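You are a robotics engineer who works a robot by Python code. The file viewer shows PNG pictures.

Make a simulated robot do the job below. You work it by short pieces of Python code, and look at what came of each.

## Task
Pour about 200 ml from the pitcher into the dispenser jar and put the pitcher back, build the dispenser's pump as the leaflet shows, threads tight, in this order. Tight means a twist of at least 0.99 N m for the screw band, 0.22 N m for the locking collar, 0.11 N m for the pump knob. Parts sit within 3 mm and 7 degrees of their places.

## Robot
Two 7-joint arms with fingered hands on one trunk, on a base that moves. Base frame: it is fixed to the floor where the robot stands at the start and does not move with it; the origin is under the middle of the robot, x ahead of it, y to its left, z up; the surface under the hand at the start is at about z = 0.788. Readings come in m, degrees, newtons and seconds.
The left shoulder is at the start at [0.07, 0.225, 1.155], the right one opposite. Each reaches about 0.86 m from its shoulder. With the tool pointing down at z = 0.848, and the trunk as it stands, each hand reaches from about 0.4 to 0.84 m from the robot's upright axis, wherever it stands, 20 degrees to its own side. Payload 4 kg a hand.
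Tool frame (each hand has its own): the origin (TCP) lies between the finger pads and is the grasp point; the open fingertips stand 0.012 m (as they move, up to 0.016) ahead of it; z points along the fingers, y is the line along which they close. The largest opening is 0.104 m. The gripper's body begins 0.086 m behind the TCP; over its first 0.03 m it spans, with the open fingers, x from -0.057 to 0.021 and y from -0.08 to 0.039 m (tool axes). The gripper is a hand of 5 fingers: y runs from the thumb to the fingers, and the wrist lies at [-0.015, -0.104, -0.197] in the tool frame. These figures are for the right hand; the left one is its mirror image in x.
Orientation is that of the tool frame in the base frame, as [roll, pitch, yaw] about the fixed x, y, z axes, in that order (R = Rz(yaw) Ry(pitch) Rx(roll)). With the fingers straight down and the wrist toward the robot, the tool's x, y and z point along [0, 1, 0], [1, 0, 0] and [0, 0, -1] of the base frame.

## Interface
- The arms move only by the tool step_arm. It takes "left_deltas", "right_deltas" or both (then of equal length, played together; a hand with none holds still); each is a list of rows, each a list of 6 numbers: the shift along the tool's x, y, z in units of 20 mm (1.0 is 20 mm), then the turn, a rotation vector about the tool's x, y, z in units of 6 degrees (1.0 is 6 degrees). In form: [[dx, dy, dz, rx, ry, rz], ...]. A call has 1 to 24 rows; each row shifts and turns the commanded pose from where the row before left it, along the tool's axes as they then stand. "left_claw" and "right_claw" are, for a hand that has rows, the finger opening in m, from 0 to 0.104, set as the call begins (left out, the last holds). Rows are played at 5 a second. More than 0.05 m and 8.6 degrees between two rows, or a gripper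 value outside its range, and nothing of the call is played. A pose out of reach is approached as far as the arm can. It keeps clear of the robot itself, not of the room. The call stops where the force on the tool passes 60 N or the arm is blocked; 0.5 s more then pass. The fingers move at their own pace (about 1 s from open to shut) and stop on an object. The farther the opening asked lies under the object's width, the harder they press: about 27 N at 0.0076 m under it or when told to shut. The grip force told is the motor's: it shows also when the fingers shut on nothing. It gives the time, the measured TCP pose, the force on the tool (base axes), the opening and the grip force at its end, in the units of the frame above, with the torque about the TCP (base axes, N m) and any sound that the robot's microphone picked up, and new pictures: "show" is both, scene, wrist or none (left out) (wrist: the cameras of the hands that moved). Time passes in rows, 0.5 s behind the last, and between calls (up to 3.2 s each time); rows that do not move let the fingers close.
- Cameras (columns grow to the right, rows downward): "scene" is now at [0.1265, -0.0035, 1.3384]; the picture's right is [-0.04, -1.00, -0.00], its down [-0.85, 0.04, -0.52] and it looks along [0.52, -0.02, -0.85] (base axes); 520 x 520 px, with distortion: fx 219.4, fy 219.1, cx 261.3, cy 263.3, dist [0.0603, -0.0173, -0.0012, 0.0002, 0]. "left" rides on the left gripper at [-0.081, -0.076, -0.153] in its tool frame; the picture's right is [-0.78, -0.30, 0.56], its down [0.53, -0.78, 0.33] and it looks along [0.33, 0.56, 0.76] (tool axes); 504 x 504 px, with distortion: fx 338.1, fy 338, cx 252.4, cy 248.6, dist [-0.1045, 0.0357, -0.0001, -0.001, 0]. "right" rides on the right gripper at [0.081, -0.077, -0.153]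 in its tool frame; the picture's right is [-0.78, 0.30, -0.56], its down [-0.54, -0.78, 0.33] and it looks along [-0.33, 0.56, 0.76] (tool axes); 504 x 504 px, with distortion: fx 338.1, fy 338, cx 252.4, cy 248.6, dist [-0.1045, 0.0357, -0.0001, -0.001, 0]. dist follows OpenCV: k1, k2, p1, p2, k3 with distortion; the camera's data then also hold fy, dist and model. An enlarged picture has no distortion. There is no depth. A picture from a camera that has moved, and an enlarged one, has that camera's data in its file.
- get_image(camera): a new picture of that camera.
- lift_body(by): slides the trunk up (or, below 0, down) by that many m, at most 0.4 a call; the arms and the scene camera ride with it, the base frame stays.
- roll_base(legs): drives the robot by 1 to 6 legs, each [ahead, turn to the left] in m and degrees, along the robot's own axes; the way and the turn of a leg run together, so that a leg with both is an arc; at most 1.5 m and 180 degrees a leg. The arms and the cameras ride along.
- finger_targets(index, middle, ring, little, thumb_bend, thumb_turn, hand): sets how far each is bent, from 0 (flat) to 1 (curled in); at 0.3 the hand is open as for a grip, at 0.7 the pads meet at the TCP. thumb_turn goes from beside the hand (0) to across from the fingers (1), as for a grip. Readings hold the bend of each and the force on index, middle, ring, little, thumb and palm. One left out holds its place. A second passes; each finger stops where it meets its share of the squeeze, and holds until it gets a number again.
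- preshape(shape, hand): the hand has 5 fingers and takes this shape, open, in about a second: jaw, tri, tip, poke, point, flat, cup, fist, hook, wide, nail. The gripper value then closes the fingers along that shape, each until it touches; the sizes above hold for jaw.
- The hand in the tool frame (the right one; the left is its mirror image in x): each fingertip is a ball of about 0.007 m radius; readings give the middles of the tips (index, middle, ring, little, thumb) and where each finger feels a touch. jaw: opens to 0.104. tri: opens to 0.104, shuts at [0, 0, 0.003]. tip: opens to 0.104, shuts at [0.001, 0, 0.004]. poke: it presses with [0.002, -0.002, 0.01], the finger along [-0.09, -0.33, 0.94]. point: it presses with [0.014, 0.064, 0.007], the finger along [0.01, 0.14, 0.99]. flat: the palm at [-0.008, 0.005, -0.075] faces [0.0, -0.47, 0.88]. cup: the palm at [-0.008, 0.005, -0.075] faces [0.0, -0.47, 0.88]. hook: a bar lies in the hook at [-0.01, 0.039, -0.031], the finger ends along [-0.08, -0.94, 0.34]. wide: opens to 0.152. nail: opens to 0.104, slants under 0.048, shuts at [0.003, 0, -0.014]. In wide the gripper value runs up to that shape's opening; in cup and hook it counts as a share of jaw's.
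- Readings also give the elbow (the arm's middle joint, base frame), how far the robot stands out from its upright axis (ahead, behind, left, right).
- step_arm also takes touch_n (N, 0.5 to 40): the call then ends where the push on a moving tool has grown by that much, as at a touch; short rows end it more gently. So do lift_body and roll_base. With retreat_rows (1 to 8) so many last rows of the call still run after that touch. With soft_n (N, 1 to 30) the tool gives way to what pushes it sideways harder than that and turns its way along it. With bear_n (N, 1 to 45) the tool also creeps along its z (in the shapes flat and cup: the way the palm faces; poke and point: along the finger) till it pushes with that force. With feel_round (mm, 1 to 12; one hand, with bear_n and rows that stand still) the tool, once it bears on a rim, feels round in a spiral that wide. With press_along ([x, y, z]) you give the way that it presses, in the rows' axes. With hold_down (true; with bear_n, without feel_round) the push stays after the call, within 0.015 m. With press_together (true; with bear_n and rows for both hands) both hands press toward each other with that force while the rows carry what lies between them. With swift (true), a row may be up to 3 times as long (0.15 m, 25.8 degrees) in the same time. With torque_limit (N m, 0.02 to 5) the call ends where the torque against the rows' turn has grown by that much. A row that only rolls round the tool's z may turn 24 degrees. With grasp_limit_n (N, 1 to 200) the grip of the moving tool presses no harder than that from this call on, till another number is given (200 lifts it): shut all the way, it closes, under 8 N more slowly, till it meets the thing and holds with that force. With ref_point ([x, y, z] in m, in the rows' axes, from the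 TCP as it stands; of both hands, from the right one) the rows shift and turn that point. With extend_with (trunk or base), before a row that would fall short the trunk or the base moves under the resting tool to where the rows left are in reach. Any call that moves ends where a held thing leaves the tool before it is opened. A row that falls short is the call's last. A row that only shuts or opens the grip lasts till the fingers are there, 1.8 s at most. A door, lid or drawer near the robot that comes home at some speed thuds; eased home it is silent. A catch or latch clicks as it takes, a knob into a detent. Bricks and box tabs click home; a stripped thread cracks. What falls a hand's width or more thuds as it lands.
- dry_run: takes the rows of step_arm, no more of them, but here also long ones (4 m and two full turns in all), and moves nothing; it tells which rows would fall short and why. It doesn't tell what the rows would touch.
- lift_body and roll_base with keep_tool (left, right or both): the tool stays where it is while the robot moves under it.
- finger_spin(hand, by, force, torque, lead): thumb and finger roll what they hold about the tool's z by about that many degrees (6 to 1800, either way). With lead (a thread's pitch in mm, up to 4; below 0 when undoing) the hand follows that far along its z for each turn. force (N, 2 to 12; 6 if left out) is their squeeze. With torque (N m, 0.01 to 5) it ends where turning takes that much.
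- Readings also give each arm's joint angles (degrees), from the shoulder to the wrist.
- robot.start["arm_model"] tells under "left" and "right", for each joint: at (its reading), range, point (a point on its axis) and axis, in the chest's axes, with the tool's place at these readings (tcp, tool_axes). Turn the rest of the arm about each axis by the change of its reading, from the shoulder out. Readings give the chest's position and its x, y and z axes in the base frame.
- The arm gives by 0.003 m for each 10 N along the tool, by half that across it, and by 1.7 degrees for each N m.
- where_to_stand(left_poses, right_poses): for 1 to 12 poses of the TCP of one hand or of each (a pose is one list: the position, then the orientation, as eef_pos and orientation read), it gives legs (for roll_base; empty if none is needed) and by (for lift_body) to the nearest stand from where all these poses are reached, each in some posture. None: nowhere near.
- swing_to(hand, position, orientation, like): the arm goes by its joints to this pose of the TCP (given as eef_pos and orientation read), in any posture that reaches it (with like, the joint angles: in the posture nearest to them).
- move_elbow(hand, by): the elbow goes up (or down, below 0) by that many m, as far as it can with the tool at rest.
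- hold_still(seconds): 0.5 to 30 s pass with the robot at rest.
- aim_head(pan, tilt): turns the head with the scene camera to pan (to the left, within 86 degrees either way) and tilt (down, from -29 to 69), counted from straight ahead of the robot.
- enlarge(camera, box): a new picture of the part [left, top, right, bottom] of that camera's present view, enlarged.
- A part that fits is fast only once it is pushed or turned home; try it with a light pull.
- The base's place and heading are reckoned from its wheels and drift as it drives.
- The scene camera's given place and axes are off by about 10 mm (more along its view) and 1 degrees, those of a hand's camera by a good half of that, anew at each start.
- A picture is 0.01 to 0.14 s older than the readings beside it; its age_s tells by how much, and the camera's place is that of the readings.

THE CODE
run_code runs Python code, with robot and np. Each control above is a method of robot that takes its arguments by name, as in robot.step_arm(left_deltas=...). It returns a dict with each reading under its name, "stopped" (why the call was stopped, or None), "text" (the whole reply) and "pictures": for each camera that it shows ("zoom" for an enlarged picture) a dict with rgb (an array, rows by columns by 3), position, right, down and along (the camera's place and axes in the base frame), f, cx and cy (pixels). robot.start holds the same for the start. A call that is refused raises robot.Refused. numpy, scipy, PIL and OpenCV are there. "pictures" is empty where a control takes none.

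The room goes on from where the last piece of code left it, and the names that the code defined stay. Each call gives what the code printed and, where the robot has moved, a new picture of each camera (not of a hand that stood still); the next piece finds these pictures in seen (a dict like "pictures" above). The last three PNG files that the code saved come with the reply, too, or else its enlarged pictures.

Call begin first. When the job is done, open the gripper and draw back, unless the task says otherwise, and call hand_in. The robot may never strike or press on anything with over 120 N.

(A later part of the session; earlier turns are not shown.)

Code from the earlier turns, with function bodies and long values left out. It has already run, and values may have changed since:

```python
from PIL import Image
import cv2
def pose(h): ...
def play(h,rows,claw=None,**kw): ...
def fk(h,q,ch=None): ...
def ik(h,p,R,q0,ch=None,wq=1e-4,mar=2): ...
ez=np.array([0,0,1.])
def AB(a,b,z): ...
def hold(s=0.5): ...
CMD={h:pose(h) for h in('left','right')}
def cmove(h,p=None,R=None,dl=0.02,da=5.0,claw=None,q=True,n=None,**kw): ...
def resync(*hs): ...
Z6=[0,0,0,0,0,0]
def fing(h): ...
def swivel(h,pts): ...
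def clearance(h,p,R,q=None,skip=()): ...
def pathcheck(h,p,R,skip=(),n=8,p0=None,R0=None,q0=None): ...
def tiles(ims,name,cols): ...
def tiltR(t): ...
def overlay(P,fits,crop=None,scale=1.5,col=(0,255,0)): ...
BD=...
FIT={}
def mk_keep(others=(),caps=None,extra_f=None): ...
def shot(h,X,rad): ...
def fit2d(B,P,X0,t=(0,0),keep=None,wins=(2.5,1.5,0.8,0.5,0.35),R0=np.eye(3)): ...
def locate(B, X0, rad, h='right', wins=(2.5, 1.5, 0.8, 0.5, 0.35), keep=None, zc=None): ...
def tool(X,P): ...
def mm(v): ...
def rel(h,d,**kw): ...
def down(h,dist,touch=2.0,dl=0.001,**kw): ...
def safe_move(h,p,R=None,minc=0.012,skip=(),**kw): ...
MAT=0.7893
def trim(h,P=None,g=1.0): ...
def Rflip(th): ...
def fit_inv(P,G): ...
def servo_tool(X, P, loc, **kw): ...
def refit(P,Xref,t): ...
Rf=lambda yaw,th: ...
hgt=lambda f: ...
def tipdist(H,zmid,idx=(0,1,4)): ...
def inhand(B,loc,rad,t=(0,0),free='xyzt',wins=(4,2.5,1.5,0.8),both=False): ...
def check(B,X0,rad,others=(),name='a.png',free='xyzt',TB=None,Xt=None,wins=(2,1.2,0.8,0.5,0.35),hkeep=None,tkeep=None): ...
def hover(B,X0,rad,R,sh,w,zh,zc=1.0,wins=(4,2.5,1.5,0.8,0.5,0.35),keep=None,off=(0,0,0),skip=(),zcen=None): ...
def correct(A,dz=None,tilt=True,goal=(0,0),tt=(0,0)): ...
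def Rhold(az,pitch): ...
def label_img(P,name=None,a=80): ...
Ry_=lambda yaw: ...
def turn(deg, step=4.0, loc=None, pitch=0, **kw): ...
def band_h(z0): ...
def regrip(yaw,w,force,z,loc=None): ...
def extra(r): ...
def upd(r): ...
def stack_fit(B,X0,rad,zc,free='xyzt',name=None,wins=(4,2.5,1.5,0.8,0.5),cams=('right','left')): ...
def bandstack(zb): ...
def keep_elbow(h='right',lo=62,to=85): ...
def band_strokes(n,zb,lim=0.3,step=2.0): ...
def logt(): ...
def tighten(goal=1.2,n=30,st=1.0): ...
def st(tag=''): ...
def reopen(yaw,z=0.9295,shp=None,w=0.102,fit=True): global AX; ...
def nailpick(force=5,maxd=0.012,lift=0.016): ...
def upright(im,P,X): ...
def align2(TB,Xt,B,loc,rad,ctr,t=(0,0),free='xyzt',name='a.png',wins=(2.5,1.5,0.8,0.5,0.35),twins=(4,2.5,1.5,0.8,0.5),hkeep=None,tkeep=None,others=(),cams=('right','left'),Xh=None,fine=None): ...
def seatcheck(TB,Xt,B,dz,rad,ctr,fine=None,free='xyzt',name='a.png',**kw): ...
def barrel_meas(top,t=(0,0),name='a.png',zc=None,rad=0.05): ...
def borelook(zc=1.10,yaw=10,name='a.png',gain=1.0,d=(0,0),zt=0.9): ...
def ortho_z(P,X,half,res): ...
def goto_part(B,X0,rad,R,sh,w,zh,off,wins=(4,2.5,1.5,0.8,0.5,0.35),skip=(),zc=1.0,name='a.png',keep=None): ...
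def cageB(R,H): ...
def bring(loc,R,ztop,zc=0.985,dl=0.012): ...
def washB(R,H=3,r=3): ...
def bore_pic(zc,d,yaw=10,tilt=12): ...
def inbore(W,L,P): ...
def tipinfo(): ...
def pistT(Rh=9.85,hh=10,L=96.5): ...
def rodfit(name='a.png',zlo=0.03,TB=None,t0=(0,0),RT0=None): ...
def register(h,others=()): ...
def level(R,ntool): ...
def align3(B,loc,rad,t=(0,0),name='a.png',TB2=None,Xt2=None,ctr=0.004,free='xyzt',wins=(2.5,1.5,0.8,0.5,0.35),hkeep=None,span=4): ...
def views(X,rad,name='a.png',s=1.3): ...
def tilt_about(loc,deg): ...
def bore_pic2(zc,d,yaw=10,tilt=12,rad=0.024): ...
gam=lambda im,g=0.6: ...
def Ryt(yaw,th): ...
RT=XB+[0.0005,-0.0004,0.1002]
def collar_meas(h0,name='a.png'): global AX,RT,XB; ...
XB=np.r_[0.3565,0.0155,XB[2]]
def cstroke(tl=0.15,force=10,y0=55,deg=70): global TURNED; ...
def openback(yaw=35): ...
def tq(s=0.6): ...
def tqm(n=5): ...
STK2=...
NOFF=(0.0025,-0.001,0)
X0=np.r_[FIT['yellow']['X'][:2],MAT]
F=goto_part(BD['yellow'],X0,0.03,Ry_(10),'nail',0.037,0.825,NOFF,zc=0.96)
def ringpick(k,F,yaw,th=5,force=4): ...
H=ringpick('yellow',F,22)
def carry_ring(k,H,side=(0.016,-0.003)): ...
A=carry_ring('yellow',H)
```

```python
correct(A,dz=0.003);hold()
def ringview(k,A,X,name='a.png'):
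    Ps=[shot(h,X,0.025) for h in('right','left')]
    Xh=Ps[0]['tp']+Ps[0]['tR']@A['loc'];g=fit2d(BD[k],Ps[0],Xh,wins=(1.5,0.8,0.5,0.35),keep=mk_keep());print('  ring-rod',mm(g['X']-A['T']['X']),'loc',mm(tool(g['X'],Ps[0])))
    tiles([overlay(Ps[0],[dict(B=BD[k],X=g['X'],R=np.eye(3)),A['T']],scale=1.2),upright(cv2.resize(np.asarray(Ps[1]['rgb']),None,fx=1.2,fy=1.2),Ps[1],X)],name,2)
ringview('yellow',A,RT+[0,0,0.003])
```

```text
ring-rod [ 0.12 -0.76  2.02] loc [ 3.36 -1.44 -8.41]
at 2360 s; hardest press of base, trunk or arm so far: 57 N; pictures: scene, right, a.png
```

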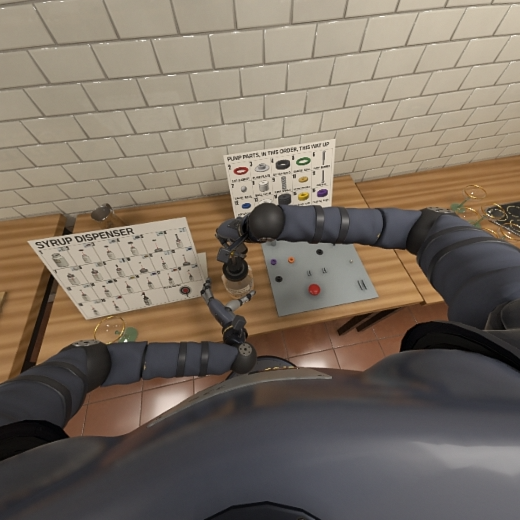

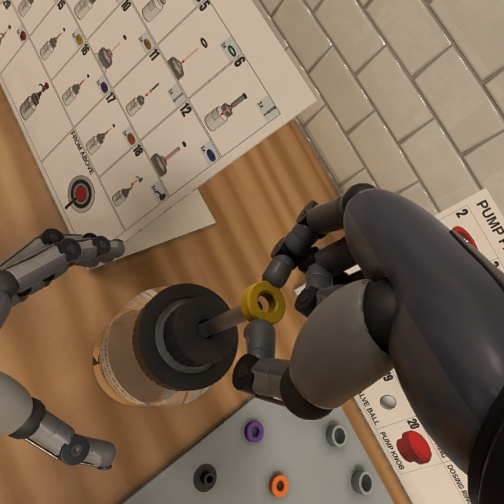

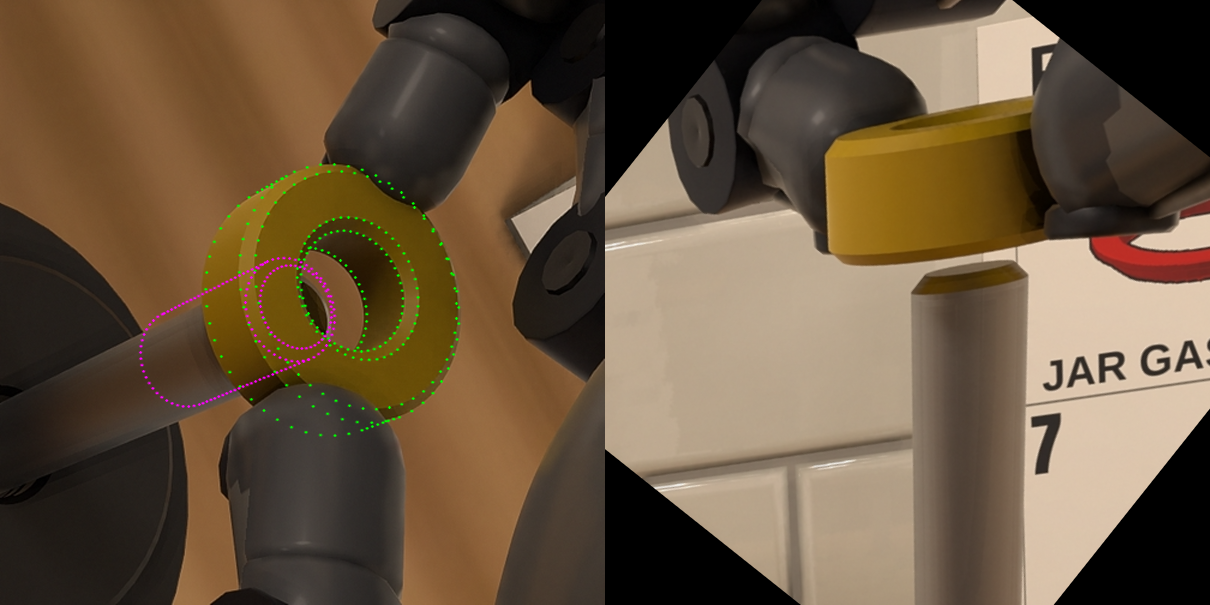

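```python
rel('right',[-0.0004,0.0002,0],dl=0.001)
hit=down('right',0.014,touch=2.0,dl=0.001);fing('right')
ringview('yellow',A,RT+[0,0,-0.005])
```

```text
down: hit=False z=1.0086 F=[0.4, 0.7, -0.3] ff=[4.8, 0.0, 0.0, 0.0, 4.8, 0.0]
  right w=0.0177 g=3.9 ff=[4.8, 0.0, 0.0, 0.0, 4.8, 0.0] bend=[0.73, 0.99, 1.0, 1.0, 0.5, 1.0] F=[0.4, 0.7, -0.3] M=[0.01, 0.03, 0.0]
   tips=[[0.0036, 0.0155, -0.0134], [-0.0091, -0.0034, -0.0553], [-0.0254, -0.0054, -0.062], [-0.036, -0.0066, -0.0684], [0.003, -0.0175, -0.0151]] {'right_touch': [[0.0036, 0.0105, -0.013], None, None, None, [0.0024, -0.0121, -0.0139]]}
  ring-rod [ -0.87   1.26 -11.67] loc [ 3.86 -1.22 -8.26]
at 2363 s; hardest press of base, trunk or arm so far: 57 N; pictures: scene, right, a.png
```

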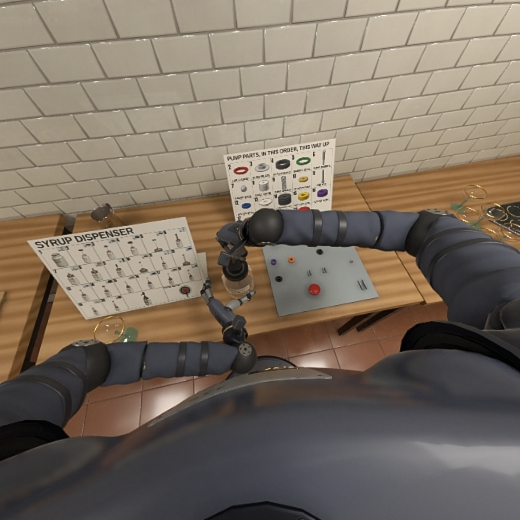

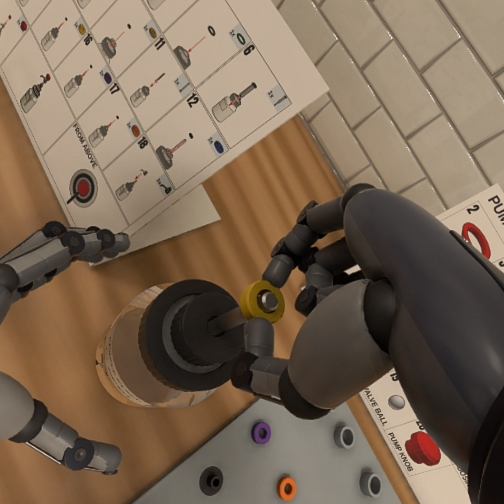

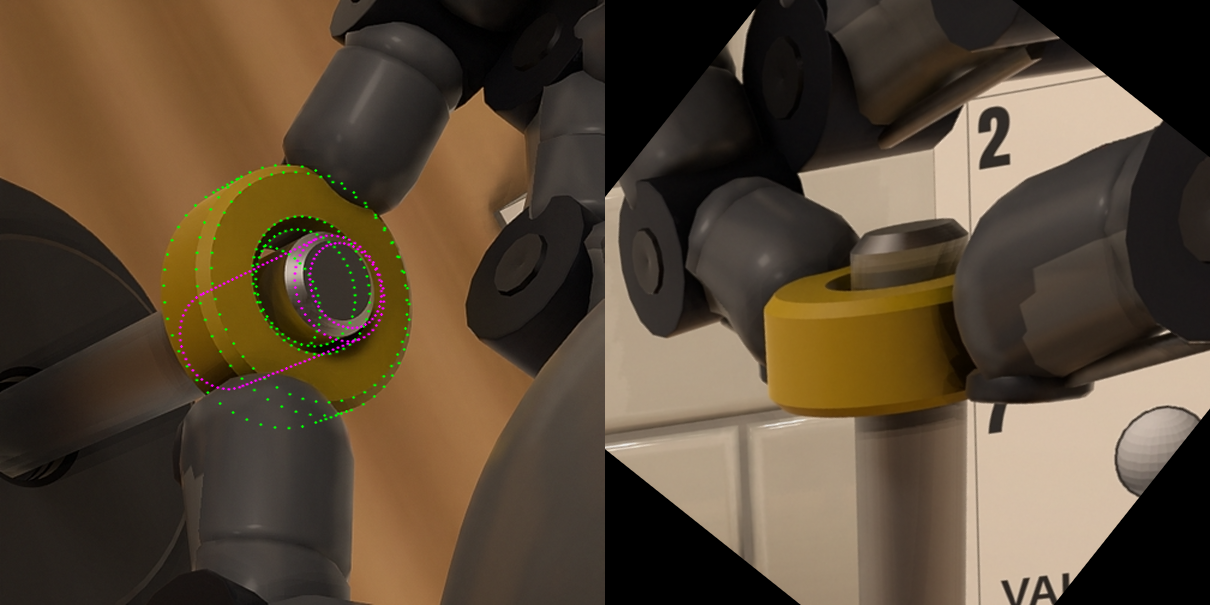

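```python
rel('right',[0.0004,-0.0004,0],dl=0.001)
hit=down('right',0.051,touch=2.0,dl=0.002);fing('right')
p,R=pose('right');print('ring bottom over rim',mm(p+R@A['loc']-XB))
ringview('yellow',A,XB+[0,0,0.042])
```

```text
down: hit=False z=0.9571 F=[0.4, -0.3, -0.1] ff=[4.3, 0.1, 0.0, 0.0, 4.2, 0.0]
  right w=0.0187 g=3.5 ff=[4.3, 0.1, 0.0, 0.0, 4.2, 0.0] bend=[0.73, 0.99, 1.0, 1.0, 0.5, 1.0] F=[0.4, -0.3, -0.1] M=[0.0, -0.01, 0.02]
   tips=[[0.0035, 0.016, -0.0147], [-0.0091, -0.0034, -0.0553], [-0.0254, -0.0054, -0.062], [-0.036, -0.0066, -0.0684], [0.0021, -0.0183, -0.0149]] {'right_touch': [[0.0028, 0.0112, -0.0132], None, None, None, [0.0018, -0.0127, -0.0157]]}
ring bottom over rim [-0.18 -1.15 39.2 ]
  ring-rod [ -0.16   0.23 -63.47] loc [ 3.32 -1.49 -8.41]
at 2370 s; hardest press of base, trunk or arm so far: 57 N; pictures: scene, right, a.png
```

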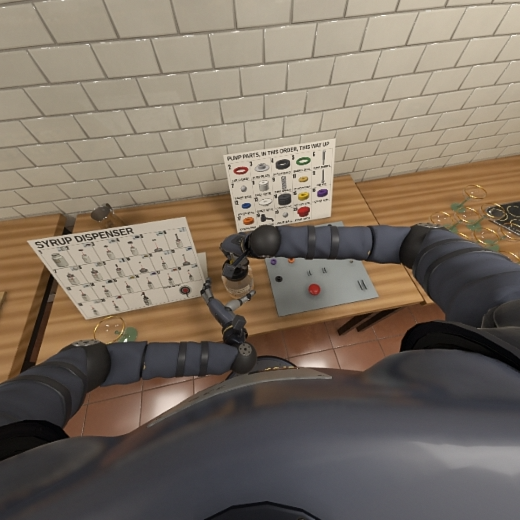

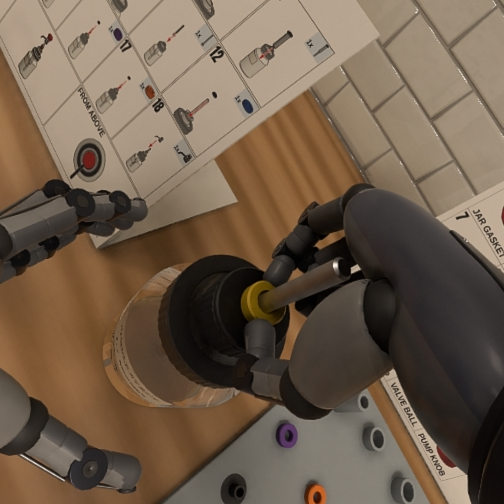

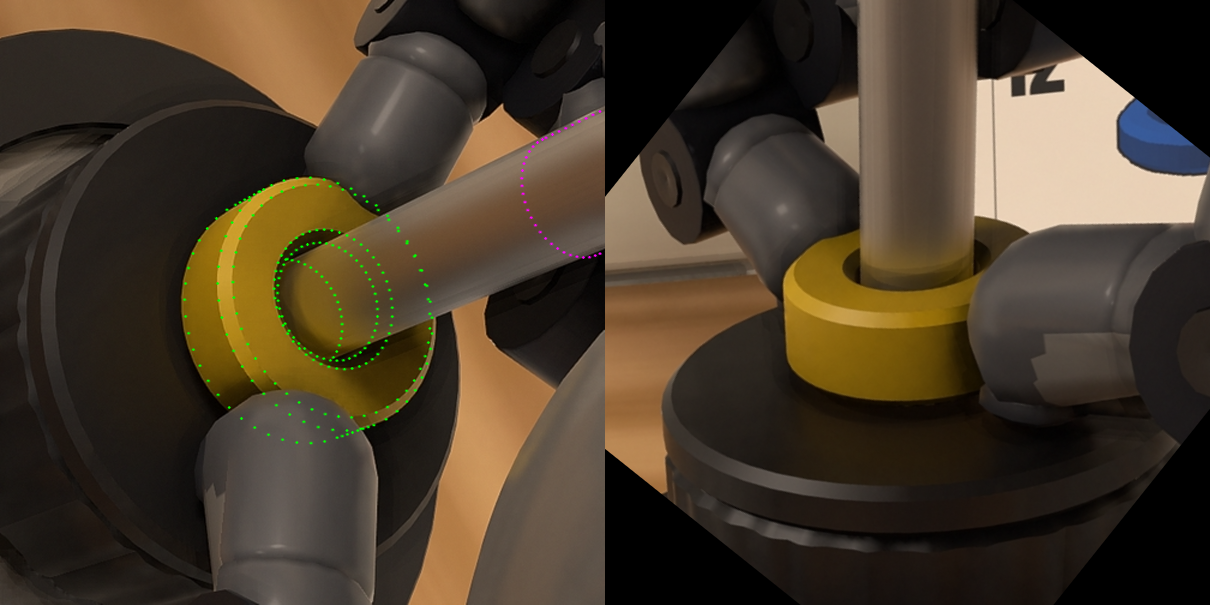

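```python
def release_up(w=0.036,z=1.04):
    r=play('right',[Z6]*4,claw=w);print(extra(r));fing('right')
    p,R=CMD['right'];r=cmove('right',np.r_[p[:2],z],R,dl=0.005,touch_n=3);print(extra(r))
down('right',0.001,touch=2.0)
release_up()
S=seatcheck(STK2,XB,BD['yellow'],0.0357,0.055,0.025)
```

```text
down: hit=False z=0.9555 F=[0.4, -1.1, -0.6] ff=[4.3, 0.1, 0.0, 0.0, 4.2, 0.1]
[]
  right w=0.0351 g=0.0 ff=[0.0, 0.0, 0.0, 0.0, 0.1, 0.0] bend=[0.67, 0.93, 0.95, 0.96, 0.47, 1.0] F=[-0.4, -0.3, 0.1] M=[-0.03, 0.0, -0.02]
   tips=[[0.0022, 0.0252, -0.0141], [-0.0091, -0.0037, -0.0474], [-0.0248, -0.0069, -0.055], [-0.0364, -0.0083, -0.0621], [0.001, -0.0258, -0.0151]] {}
[]
  target [0.3603 0.0147 0.9254] L-R [-2.79 -1.7   1.05] fine [] err [(0.15, 0.76), (0.26, 0.9)] 
  held-target mm [ 0.69 -0.62 36.67] tilt [-0.2  0.1] res [0.12 0.12] err 0.10 frac 0.73 loc [-1.15 -3.56 78.09]
at 2376 s; hardest press of base, trunk or arm so far: 57 N; pictures: scene, right, a.png
```

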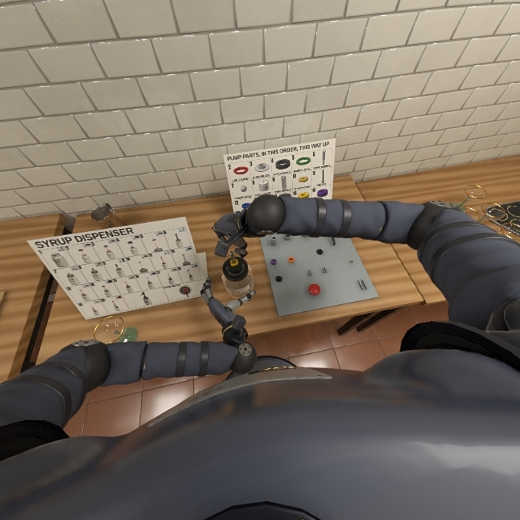

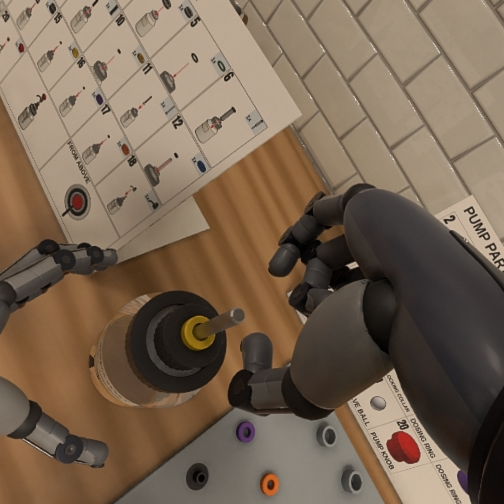

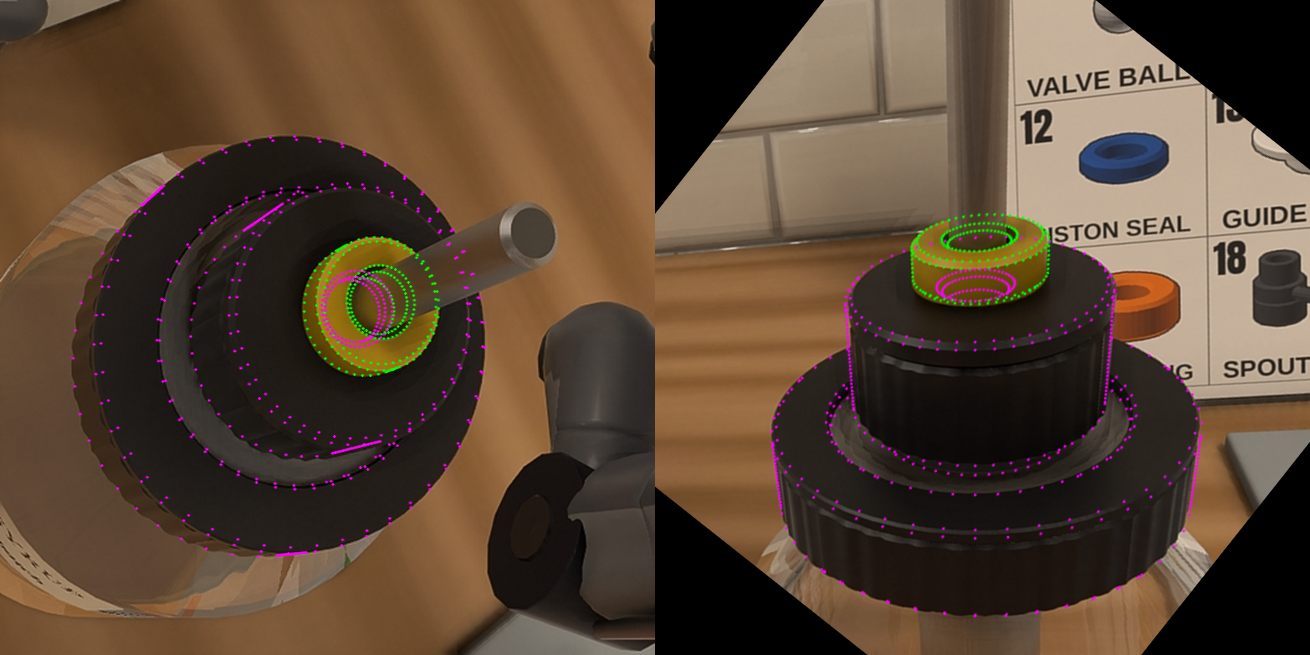

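```python
for k in('purple','orange'):
    for yaw in(0,20,35,50):
        R=Ryt(yaw,5);p=np.r_[FIT[k]['X'][:2],MAT+0.004]
        q,e=ik('right',p,R,np.array([48.2,60.1,-96.0,66.1,93.3,-25.3,-7.8]))
        print(k,yaw,clearance('right',p,R,q,('table',)),round(e,4),q.round())
```

```text
purple 0 (np.float64(0.006), 'barrel') 0.0 [ 41.  32. -87.  78.   8. -42.  84.]
purple 20 (np.float64(-0.008), 'barrel') 0.0 [ 40.  34. -83.  75.  24. -27.  52.]
purple 35 (np.float64(-0.006), 'barrel') 0.0 [ 43.  34. -86.  70.  54. -20.  14.]
purple 50 (np.float64(0.012), 'barrel') 0.0 [ 48.  33. -90.  63.  95. -21. -34.]
orange 0 (np.float64(0.028), 'spring') 0.0 [ 36.  40. -81.  80.  10. -36.  79.]
orange 20 (np.float64(0.019), 'spring') 0.0 [ 41.  42. -85.  75.  30. -20.  47.]
orange 35 (np.float64(0.016), 'spring') 0.0 [ 46.  42. -92.  70.  75. -14.  -4.]
orange 50 (np.float64(0.017), 'barrel') 0.0 [ 42.  39. -81.  63. 105. -26. -51.]
at 2376 s; hardest press of base, trunk or arm so far: 57 N; pictures: none, as the robot has not moved
```

```python
for k in('purple',):
    for yaw in(-30,-20,-10,-5,55,60,70):
        R=Ryt(yaw,5);p=np.r_[FIT[k]['X'][:2],MAT-0.008]
        q,e=ik('right',p,R,np.array([48.2,60.1,-96.0,66.1,93.3 if yaw>0 else 10,-25.3,-7.8 if yaw>0 else 80]))
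        print(k,yaw,clearance('right',p,R,q,('table',)),clearance('right',p,R,q,('table','barrel')),round(e,4),q.round(),round(swivel('right',fk('right',q)[2])))
```

```text
purple -30 (np.float64(-0.012), 'jar') (np.float64(-0.012), 'jar') 0.0 [ 38.  23. -83.  73.   4. -64. 108.] 71
purple -20 (np.float64(-0.012), 'jar') (np.float64(-0.012), 'jar') 0.0 [ 40.  26. -87.  74.   5. -56. 103.] 77
purple -10 (np.float64(-0.011), 'jar') (np.float64(-0.011), 'jar') 0.0 [ 41.  29. -90.  75.   6. -48.  97.] 82
purple -5 (np.float64(-0.007), 'jar') (np.float64(-0.007), 'jar') 0.0 [ 42.  30. -91.  75.   6. -44.  93.] 84
purple 55 (np.float64(0.007), 'barrel') (np.float64(0.072), 'spring') 0.0 [ 44.  30. -84.  57. 102. -26. -50.] 87
purple 60 (np.float64(0.009), 'barrel') (np.float64(0.069), 'jar') 0.0 [ 44.  29. -82.  55. 106. -31. -59.] 85
purple 70 (np.float64(0.016), 'barrel') (np.float64(0.059), 'jar') 0.0 [ 45.  25. -79.  48. 110. -40. -74.] 82
at 2376 s; hardest press of base, trunk or arm so far: 57 N; pictures: none, as the robot has not moved
```

```python
resync('right')
safe_move('right',AB(0.426,-0.207,1.04),Ryt(55,5),dl=0.015,minc=0.005);keep_elbow()
X0=np.r_[FIT['purple']['X'][:2],MAT]
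F=goto_part(BD['purple'],X0,0.03,Ryt(68,5),'nail',0.037,0.825,NOFF,zc=0.96)
fing('right');print(mm(tool(F['X'],F['P'])))
```

```text
located [ 0.426  -0.2057  0.7893] shift [-0.54  1.1   0.  ] err 0.03 frac 0.95 q [44.1, 31.4, -73.8, 61.5, 97.1, -41.4, -58.7]
  right w=0.0368 g=0.1 ff=[0.0, 0.1, 0.0, 0.1, 0.0, 0.0] bend=[0.66, 0.93, 0.95, 0.96, 0.45, 1.0] F=[0.1, 0.1, 0.9] M=[-0.02, 0.0, 0.0]
   tips=[[0.0018, 0.0263, -0.0125], [-0.0091, -0.0037, -0.0474], [-0.0248, -0.0069, -0.055], [-0.0364, -0.0083, -0.0621], [0.0011, -0.0273, -0.0146]] {}
[-0.44 -0.74 38.04]
at 2383 s; hardest press of base, trunk or arm so far: 57 N; pictures: scene, right, a.png
```

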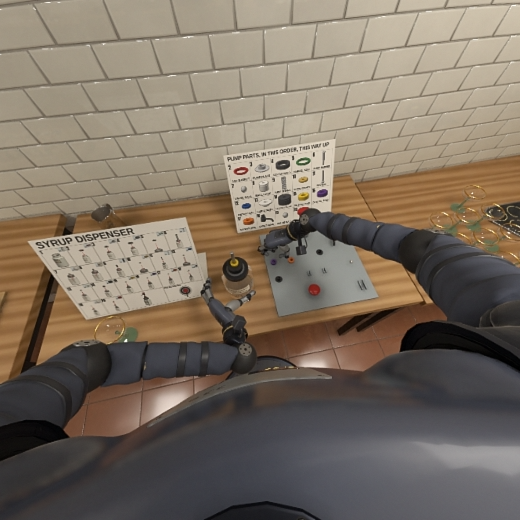

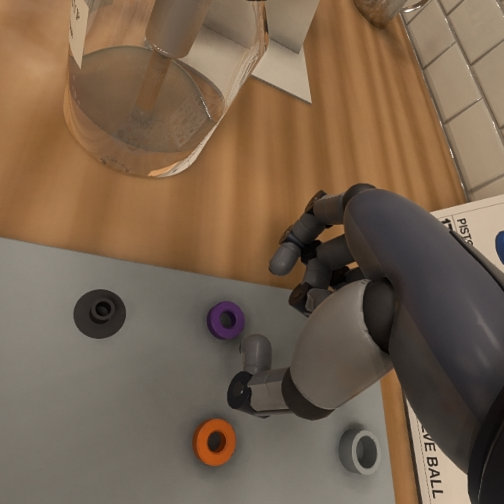

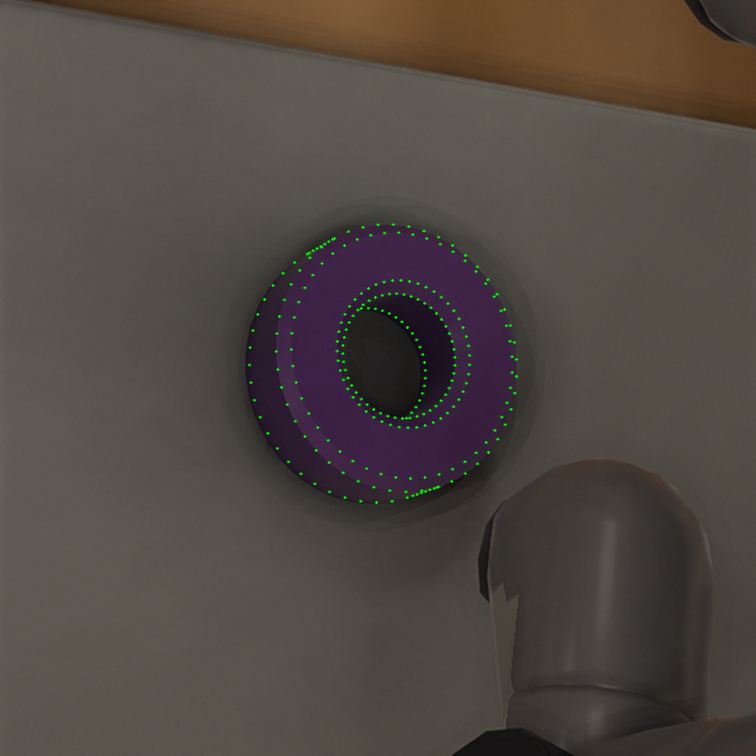

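```python
play('right',[Z6]*2,claw=0.0335)
H=ringpick('purple',F,68)
```

```text
off [ -0.15   0.06 -22.01] 0.034963626294728524 0.9371428571428572
  off [ 0.62  1.18 -7.59] 0.03785331110382026 0.9615384615384616
   ['stopped in row 11 (right hand): the force on the tool changed by as much as was asked; the commanded pose now ']
  down: hit=True z=0.7815 F=[-0.1, -0.6, 2.3] ff=[0.8, 0.0, 0.0, 0.1, 1.0, 0.0]
[ 0.4622 -0.1135  0.7816] [0.7, -0.7, 1.8]
  right w=0.0335 g=0.0 ff=[1.9, 0.1, 0.1, 0.0, 0.0, 0.1] bend=[0.69, 0.93, 0.95, 0.96, 0.49, 1.0] F=[0.7, -0.7, 1.8] M=[0.03, 0.01, 0.02]
   tips=[[0.0016, 0.0241, -0.0141], [-0.0091, -0.0037, -0.0474], [-0.0248, -0.0069, -0.055], [-0.036, -0.0077, -0.0606], [0.0017, -0.0248, -0.016]] {'right_touch': [[0.0048, 0.02, -0.0058], None, None, None, None]}
[ 0.4635 -0.1129  0.7802]
  right w=0.0194 g=3.8 ff=[7.7, 0.1, 0.0, 0.0, 5.2, 0.0] bend=[0.73, 0.98, 0.99, 1.0, 0.5, 1.0] F=[0.0, -0.5, 2.5] M=[0.04, 0.0, -0.01]
   tips=[[0.0033, 0.0165, -0.015], [-0.0095, -0.0025, -0.0553], [-0.0251, -0.0055, -0.0619], [-0.0358, -0.0069, -0.0667], [0.0025, -0.0175, -0.0154]] {'right_touch': [[0.0029, 0.0139, -0.0109], None, None, None, [0.0012, -0.0129, -0.0145]]}
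  right w=0.0192 g=3.9 ff=[4.3, 0.0, 0.0, 0.0, 4.4, 0.0] bend=[0.72, 0.98, 1.0, 1.0, 0.5, 1.0] F=[-0.3, 0.4, 0.7] M=[-0.01, 0.02, -0.03]
   tips=[[0.0033, 0.0165, -0.015], [-0.0095, -0.0025, -0.0553], [-0.0251, -0.0055, -0.0619], [-0.0358, -0.0063, -0.0681], [0.0025, -0.0175, -0.0154]] {'right_touch': [[0.0036, 0.0106, -0.0143], None, None, None, [0.0022, -0.0115, -0.0151]]}
  in hand [ 3.54 -0.82 -8.7 ] tilt [-2.   0.4] err 0.027 frac 0.91
at 2395 s; hardest press of base, trunk or arm so far: 57 N; pictures: scene, right, a.png
```

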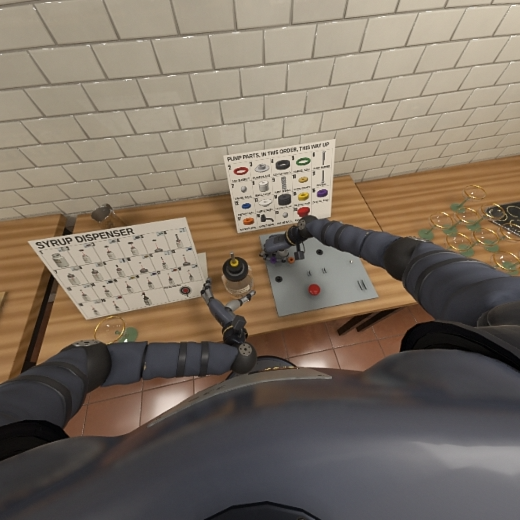

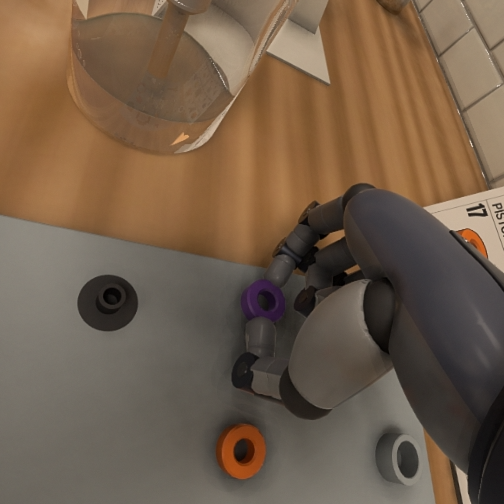

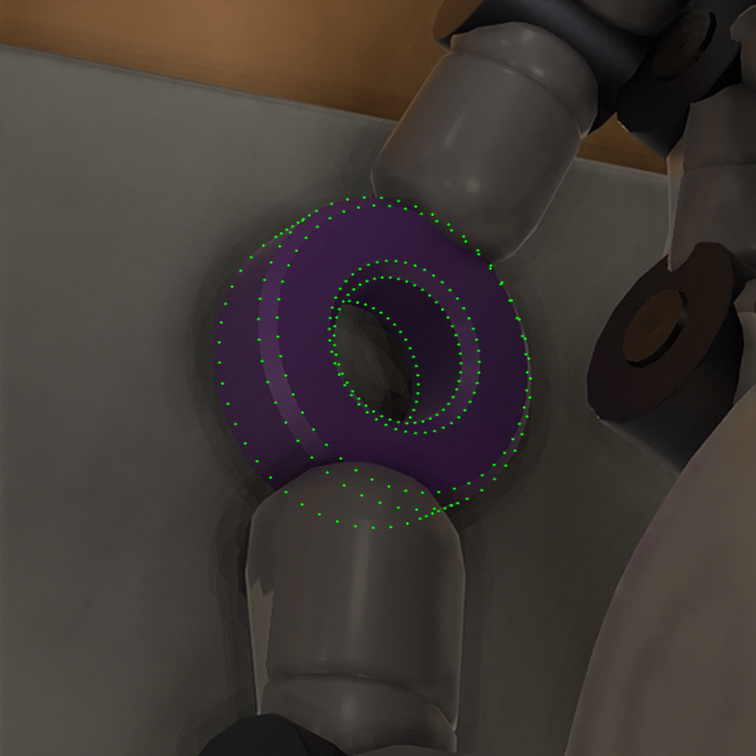

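```python
A=carry_ring('purple',H)
```

```text
right w=0.0185 g=4.2 ff=[4.4, 0.0, 0.0, 0.1, 4.4, 0.1] bend=[0.73, 0.98, 1.0, 1.0, 0.5, 1.0] F=[0.4, -0.2, 0.4] M=[0.01, -0.01, -0.02]
   tips=[[0.0033, 0.0165, -0.015], [-0.0095, -0.0025, -0.0553], [-0.0251, -0.0055, -0.0619], [-0.0358, -0.0063, -0.0681], [0.0035, -0.0178, -0.0151]] {'right_touch': [[0.0026, 0.0106, -0.0123], None, None, None, [0.003, -0.012, -0.0144]]}
  search [(0.47, 2.0), (0.47, 1.0), (0.45, 0.0), (0.44, 3.0)]
  stack [0.36   0.0137 0.9262] L-R [-2.5  -0.74  0.28] [(0.13, 0.75), (0.24, 0.8), (0.07, 0.9), (0.09, 0.7)] top [  0.37  -0.35 101.33] res [0.04 0.04] 
  held-top mm [15.93 -2.8   5.17] tilt [ 1.9 -0.3] res [0.08 0.08] err 0.13 frac 0.87 loc [ 3.91 -1.07 -8.37]
at 2405 s; hardest press of base, trunk or arm so far: 57 N; pictures: scene, right, a.png
```

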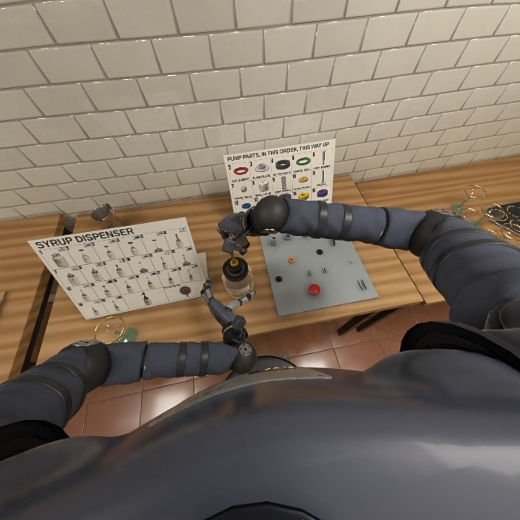

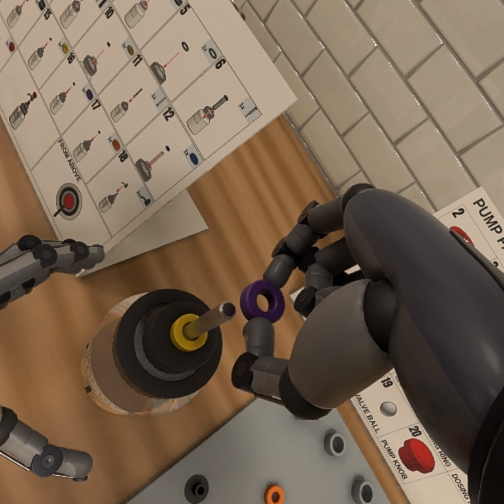

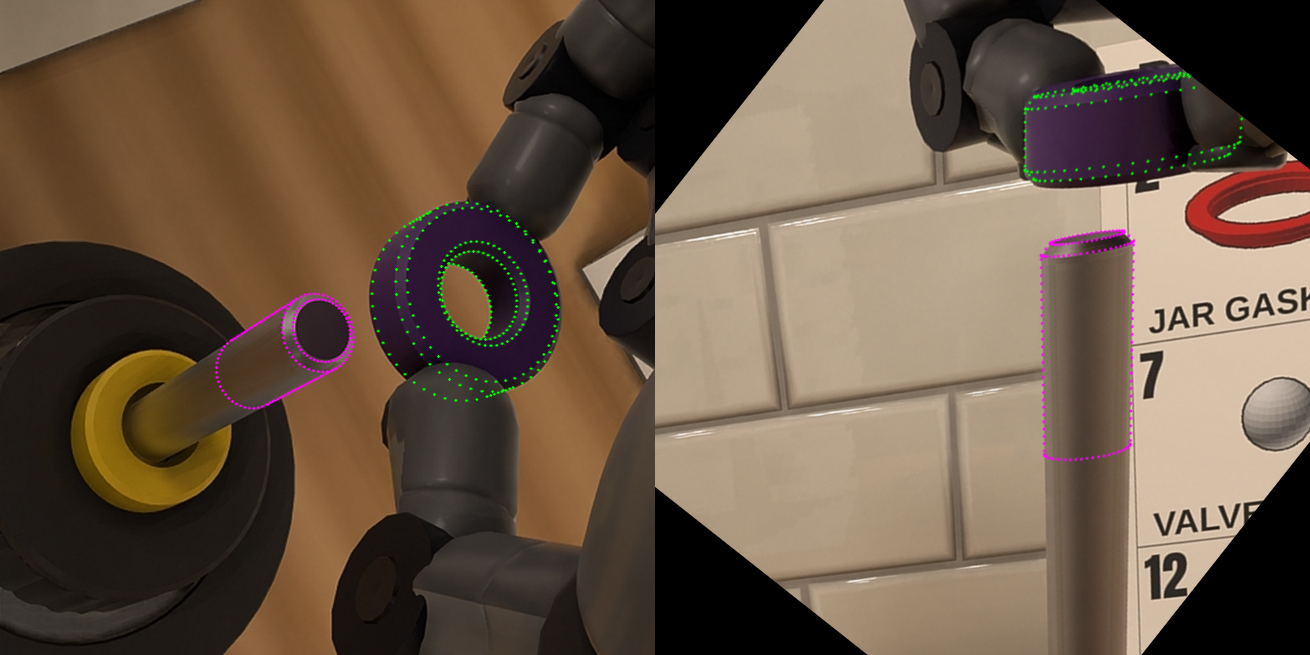

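```python
correct(A,dz=0.004);hold()
ringview('purple',A,RT+[0,0,0.003],'b.png')
hit=down('right',0.015,touch=2.0,dl=0.001);fing('right')
ringview('purple',A,RT+[0,0,-0.005])
```

```text
ring-rod [0.57 0.36 5.29] loc [ 3.62 -0.56 -8.8 ]
  down: hit=False z=1.0097 F=[0.1, 0.0, -0.1] ff=[4.1, 0.0, 0.0, 0.0, 4.1, 0.0]
  right w=0.018 g=3.8 ff=[4.1, 0.0, 0.0, 0.0, 4.1, 0.0] bend=[0.72, 0.98, 1.0, 1.0, 0.5, 1.0] F=[0.1, 0.0, -0.1] M=[0.0, 0.02, 0.02]
   tips=[[0.0022, 0.0162, -0.0134], [-0.0095, -0.0025, -0.0553], [-0.0251, -0.0055, -0.0619], [-0.0358, -0.0063, -0.0681], [0.0026, -0.0178, -0.0155]] {'right_touch': [[0.003, 0.0109, -0.0135], None, None, None, [0.003, -0.013, -0.0141]]}
  ring-rod [-0.87  1.58 -9.48] loc [ 4.4  -0.89 -8.2 ]
at 2410 s; hardest press of base, trunk or arm so far: 57 N; pictures: scene, right, b.png, a.png
```

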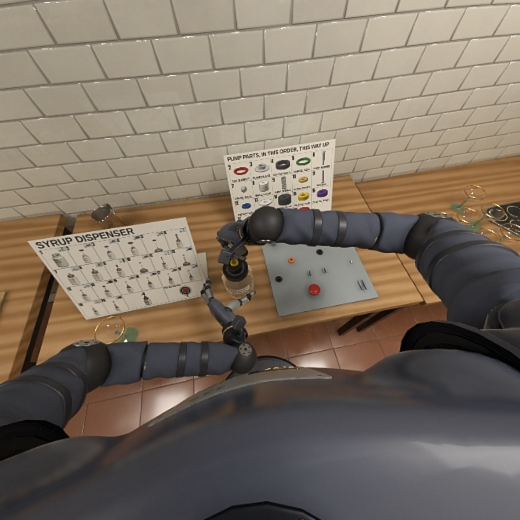

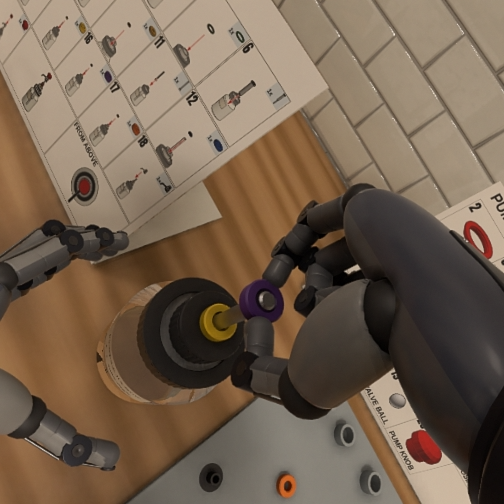

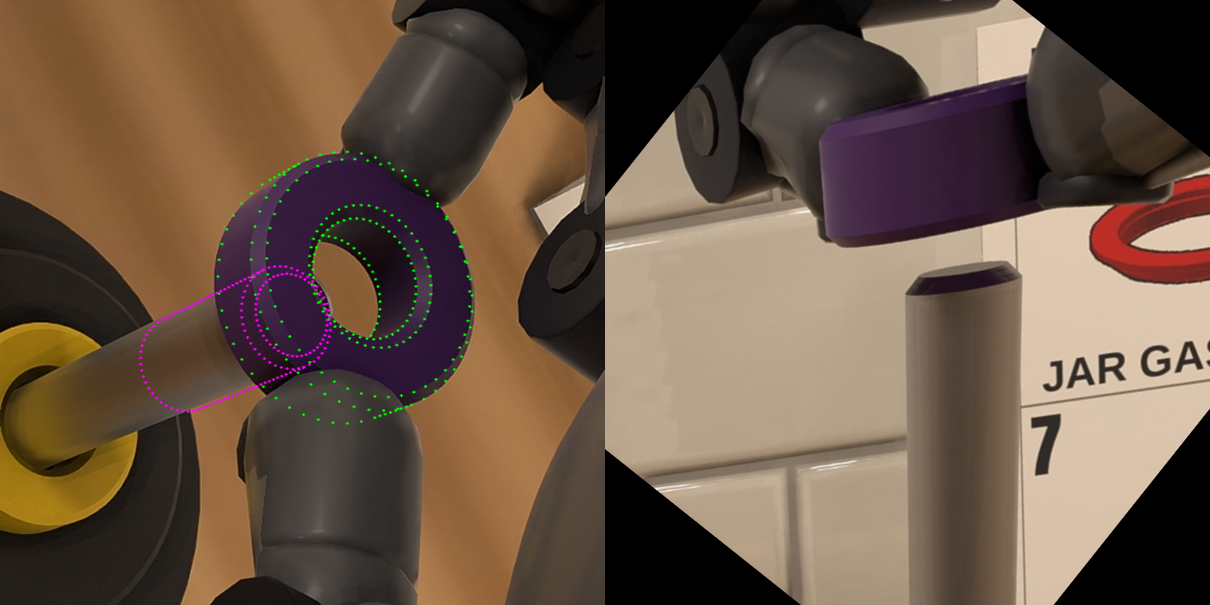

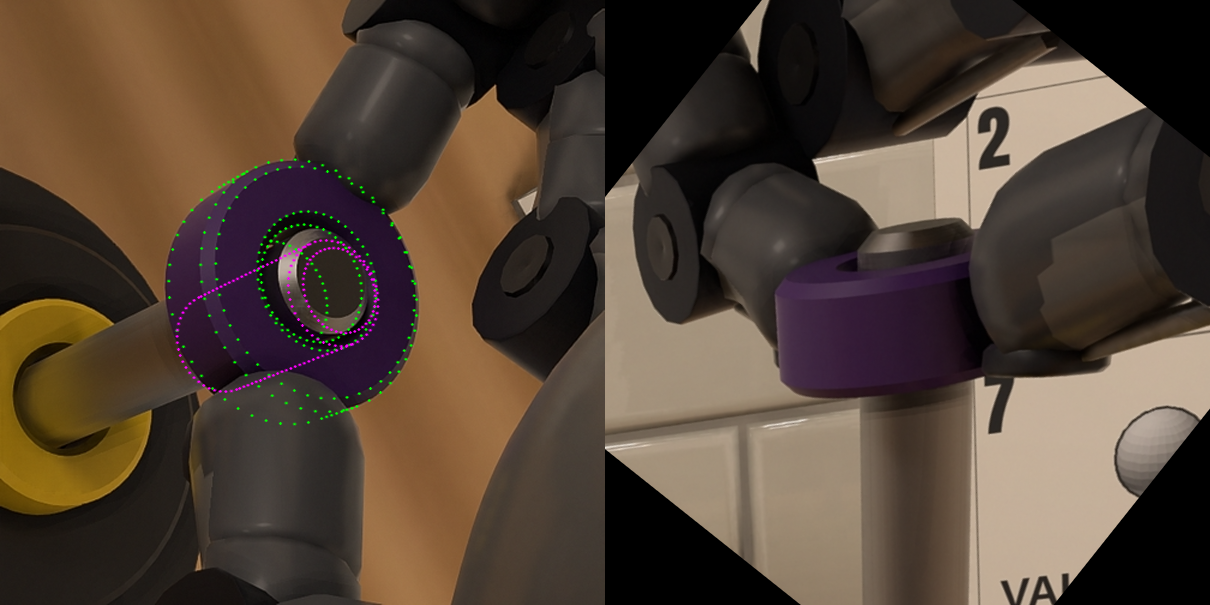

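```python
rel('right',[0.0005,-0.0008,0],dl=0.001)
hit=down('right',0.045,touch=2.0,dl=0.002);fing('right')
release_up()
S=seatcheck(STK2,XB,BD['purple'],0.0445,0.055,0.025)
```

```text
down: hit=False z=0.9639 F=[-0.6, 0.0, -0.1] ff=[4.5, 0.0, 0.1, 0.0, 4.5, 0.0]
  right w=0.0182 g=3.7 ff=[4.5, 0.0, 0.1, 0.0, 4.5, 0.0] bend=[0.73, 0.98, 1.0, 1.0, 0.5, 1.0] F=[-0.6, 0.0, -0.1] M=[0.0, 0.0, -0.01]
   tips=[[0.0046, 0.0164, -0.0134], [-0.0095, -0.0025, -0.0553], [-0.0251, -0.0055, -0.0619], [-0.0358, -0.0063, -0.0681], [0.0019, -0.0189, -0.0147]] {'right_touch': [[0.0033, 0.0112, -0.0134], None, None, None, [0.0018, -0.0119, -0.0152]]}
[]
  right w=0.0352 g=0.1 ff=[0.0, 0.0, 0.0, 0.0, 0.0, 0.0] bend=[0.67, 0.93, 0.95, 0.96, 0.47, 1.0] F=[0.4, -0.2, 0.8] M=[-0.01, 0.01, 0.02]
   tips=[[0.0015, 0.025, -0.0119], [-0.0089, -0.0034, -0.0467], [-0.0247, -0.0076, -0.0559], [-0.0367, -0.0084, -0.0622], [0.0023, -0.0258, -0.0145]] {}
[]
  target [0.3613 0.0142 0.9255] L-R [-3.57 -1.03  1.01] fine [] err [(0.16, 0.76), (0.27, 0.79)] 
  held-target mm [ 0.03 -0.89 45.42] tilt [0.  0.4] res [0.12 0.12] err 0.07 frac 0.70 loc [-0.75 -0.77 67.15]
at 2421 s; hardest press of base, trunk or arm so far: 57 N; pictures: scene, right, a.png
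```

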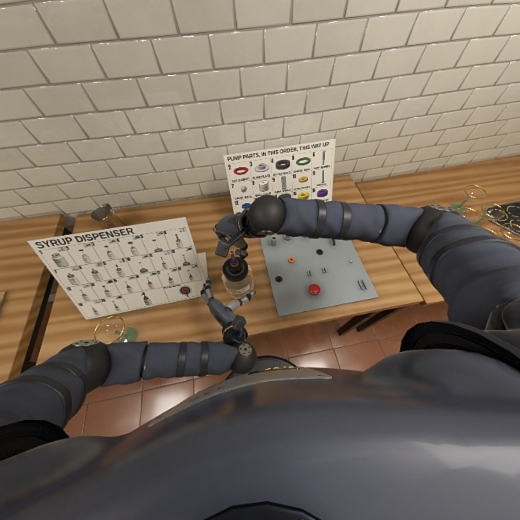

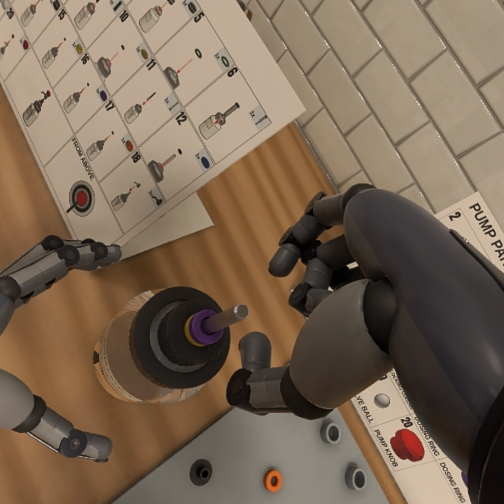

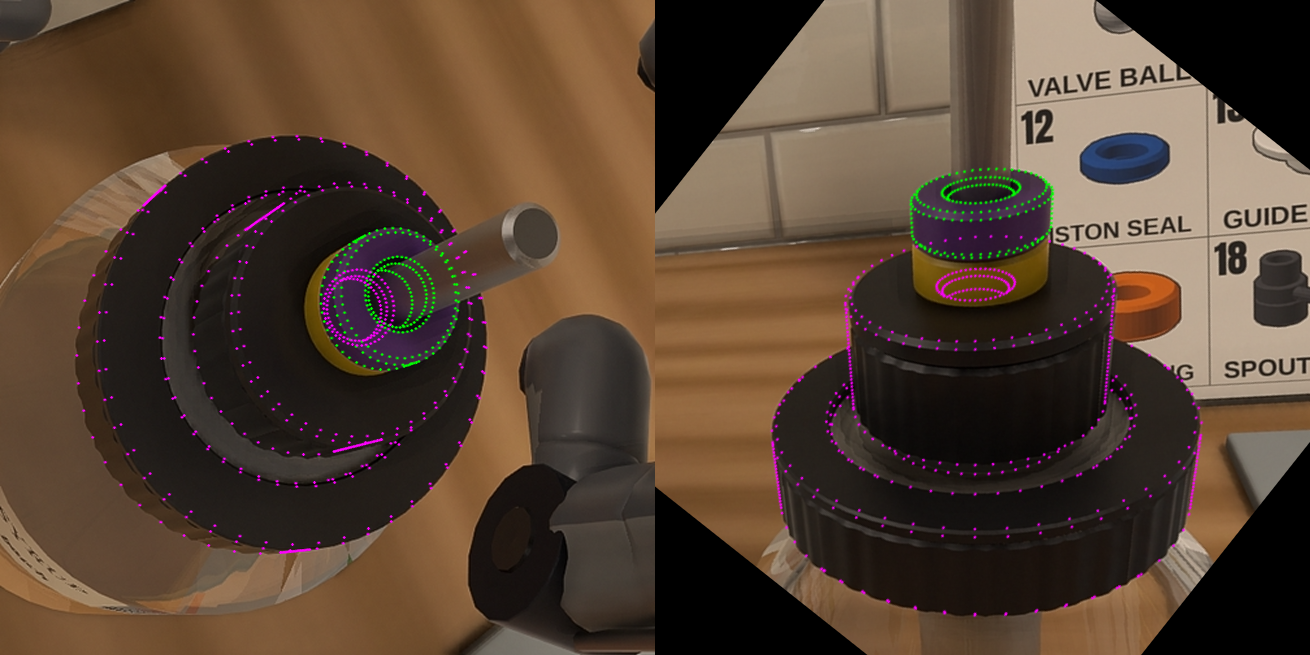

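```python
resync('right')
safe_move('right',AB(0.42,-0.277,1.04),Ryt(10,5),dl=0.015,minc=0.005);keep_elbow()
X0=np.r_[FIT['orange']['X'][:2],MAT]
F=goto_part(BD['orange'],X0,0.03,Ryt(5,5),'nail',0.036,0.825,NOFF,zc=0.96,name='b.png')
assert F['frac']>0.8 and F['err']<0.1
H=ringpick('orange',F,5)
```

```text
located [ 0.4193 -0.2772  0.7893] shift [ 0.11 -0.22  0.  ] err 0.03 frac 0.93 q [31.5, 43.2, -69.5, 85.3, 18.2, -37.0, 60.5]
  off [  1.02  -0.75 -20.53] 0.057989585131239085 0.9570200573065902
  off [-1.17  0.38 -5.43] 0.03330431110456719 0.9610027855153204
   ['stopped in row 9 (right hand): the force on the tool changed by as much as was asked; the commanded pose now l']
  down: hit=True z=0.7812 F=[-0.4, -0.2, 0.2] ff=[0.5, 0.0, 0.0, 0.1, 0.1, 0.0]
[ 0.4697 -0.1865  0.7809] [0.5, -0.3, 3.6]
  right w=0.0364 g=0.1 ff=[2.1, 0.1, 0.0, 0.0, 1.4, 0.1] bend=[0.67, 0.93, 0.95, 0.96, 0.47, 1.0] F=[0.5, -0.3, 3.6] M=[0.01, 0.0, -0.02]
   tips=[[0.0017, 0.0249, -0.014], [-0.0089, -0.0034, -0.0467], [-0.0247, -0.0076, -0.0559], [-0.0367, -0.0084, -0.0622], [0.0011, -0.0262, -0.0153]] {'right_touch': [[0.0046, 0.0221, -0.007], None, None, None, [-0.0031, -0.0267, -0.0061]]}
[ 0.4683 -0.1868  0.7808]
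  right w=0.02 g=4.1 ff=[5.6, 0.0, 0.0, 0.1, 3.9, 0.0] bend=[0.73, 0.95, 0.97, 0.98, 0.5, 1.0] F=[-0.4, -0.2, 2.6] M=[0.0, -0.06, 0.01]
   tips=[[0.0025, 0.0163, -0.0141], [-0.0079, -0.0041, -0.0508], [-0.0257, -0.0069, -0.0589], [-0.0363, -0.0081, -0.0654], [0.0022, -0.0184, -0.0159]] {'right_touch': [[0.0021, 0.0124, -0.0111], None, None, None, [0.0014, -0.0109, -0.0161]]}
  right w=0.0194 g=4.4 ff=[3.4, 0.1, 0.0, 0.2, 3.4, 0.1] bend=[0.72, 0.98, 1.0, 1.0, 0.5, 1.0] F=[0.5, -0.2, 0.4] M=[0.02, 0.0, 0.02]
   tips=[[0.0025, 0.0163, -0.0141], [-0.0085, -0.0041, -0.0552], [-0.0248, -0.0055, -0.0625], [-0.0369, -0.0064, -0.0682], [0.0022, -0.0184, -0.0159]] {'right_touch': [[0.0023, 0.0113, -0.0145], None, None, None, [0.0029, -0.0118, -0.0151]]}
  in hand [ 2.4  -0.52 -8.48] tilt [-0.8  1.8] err 0.023 frac 0.89
at 2439 s; hardest press of base, trunk or arm so far: 57 N; pictures: scene, right, b.png, a.png
```

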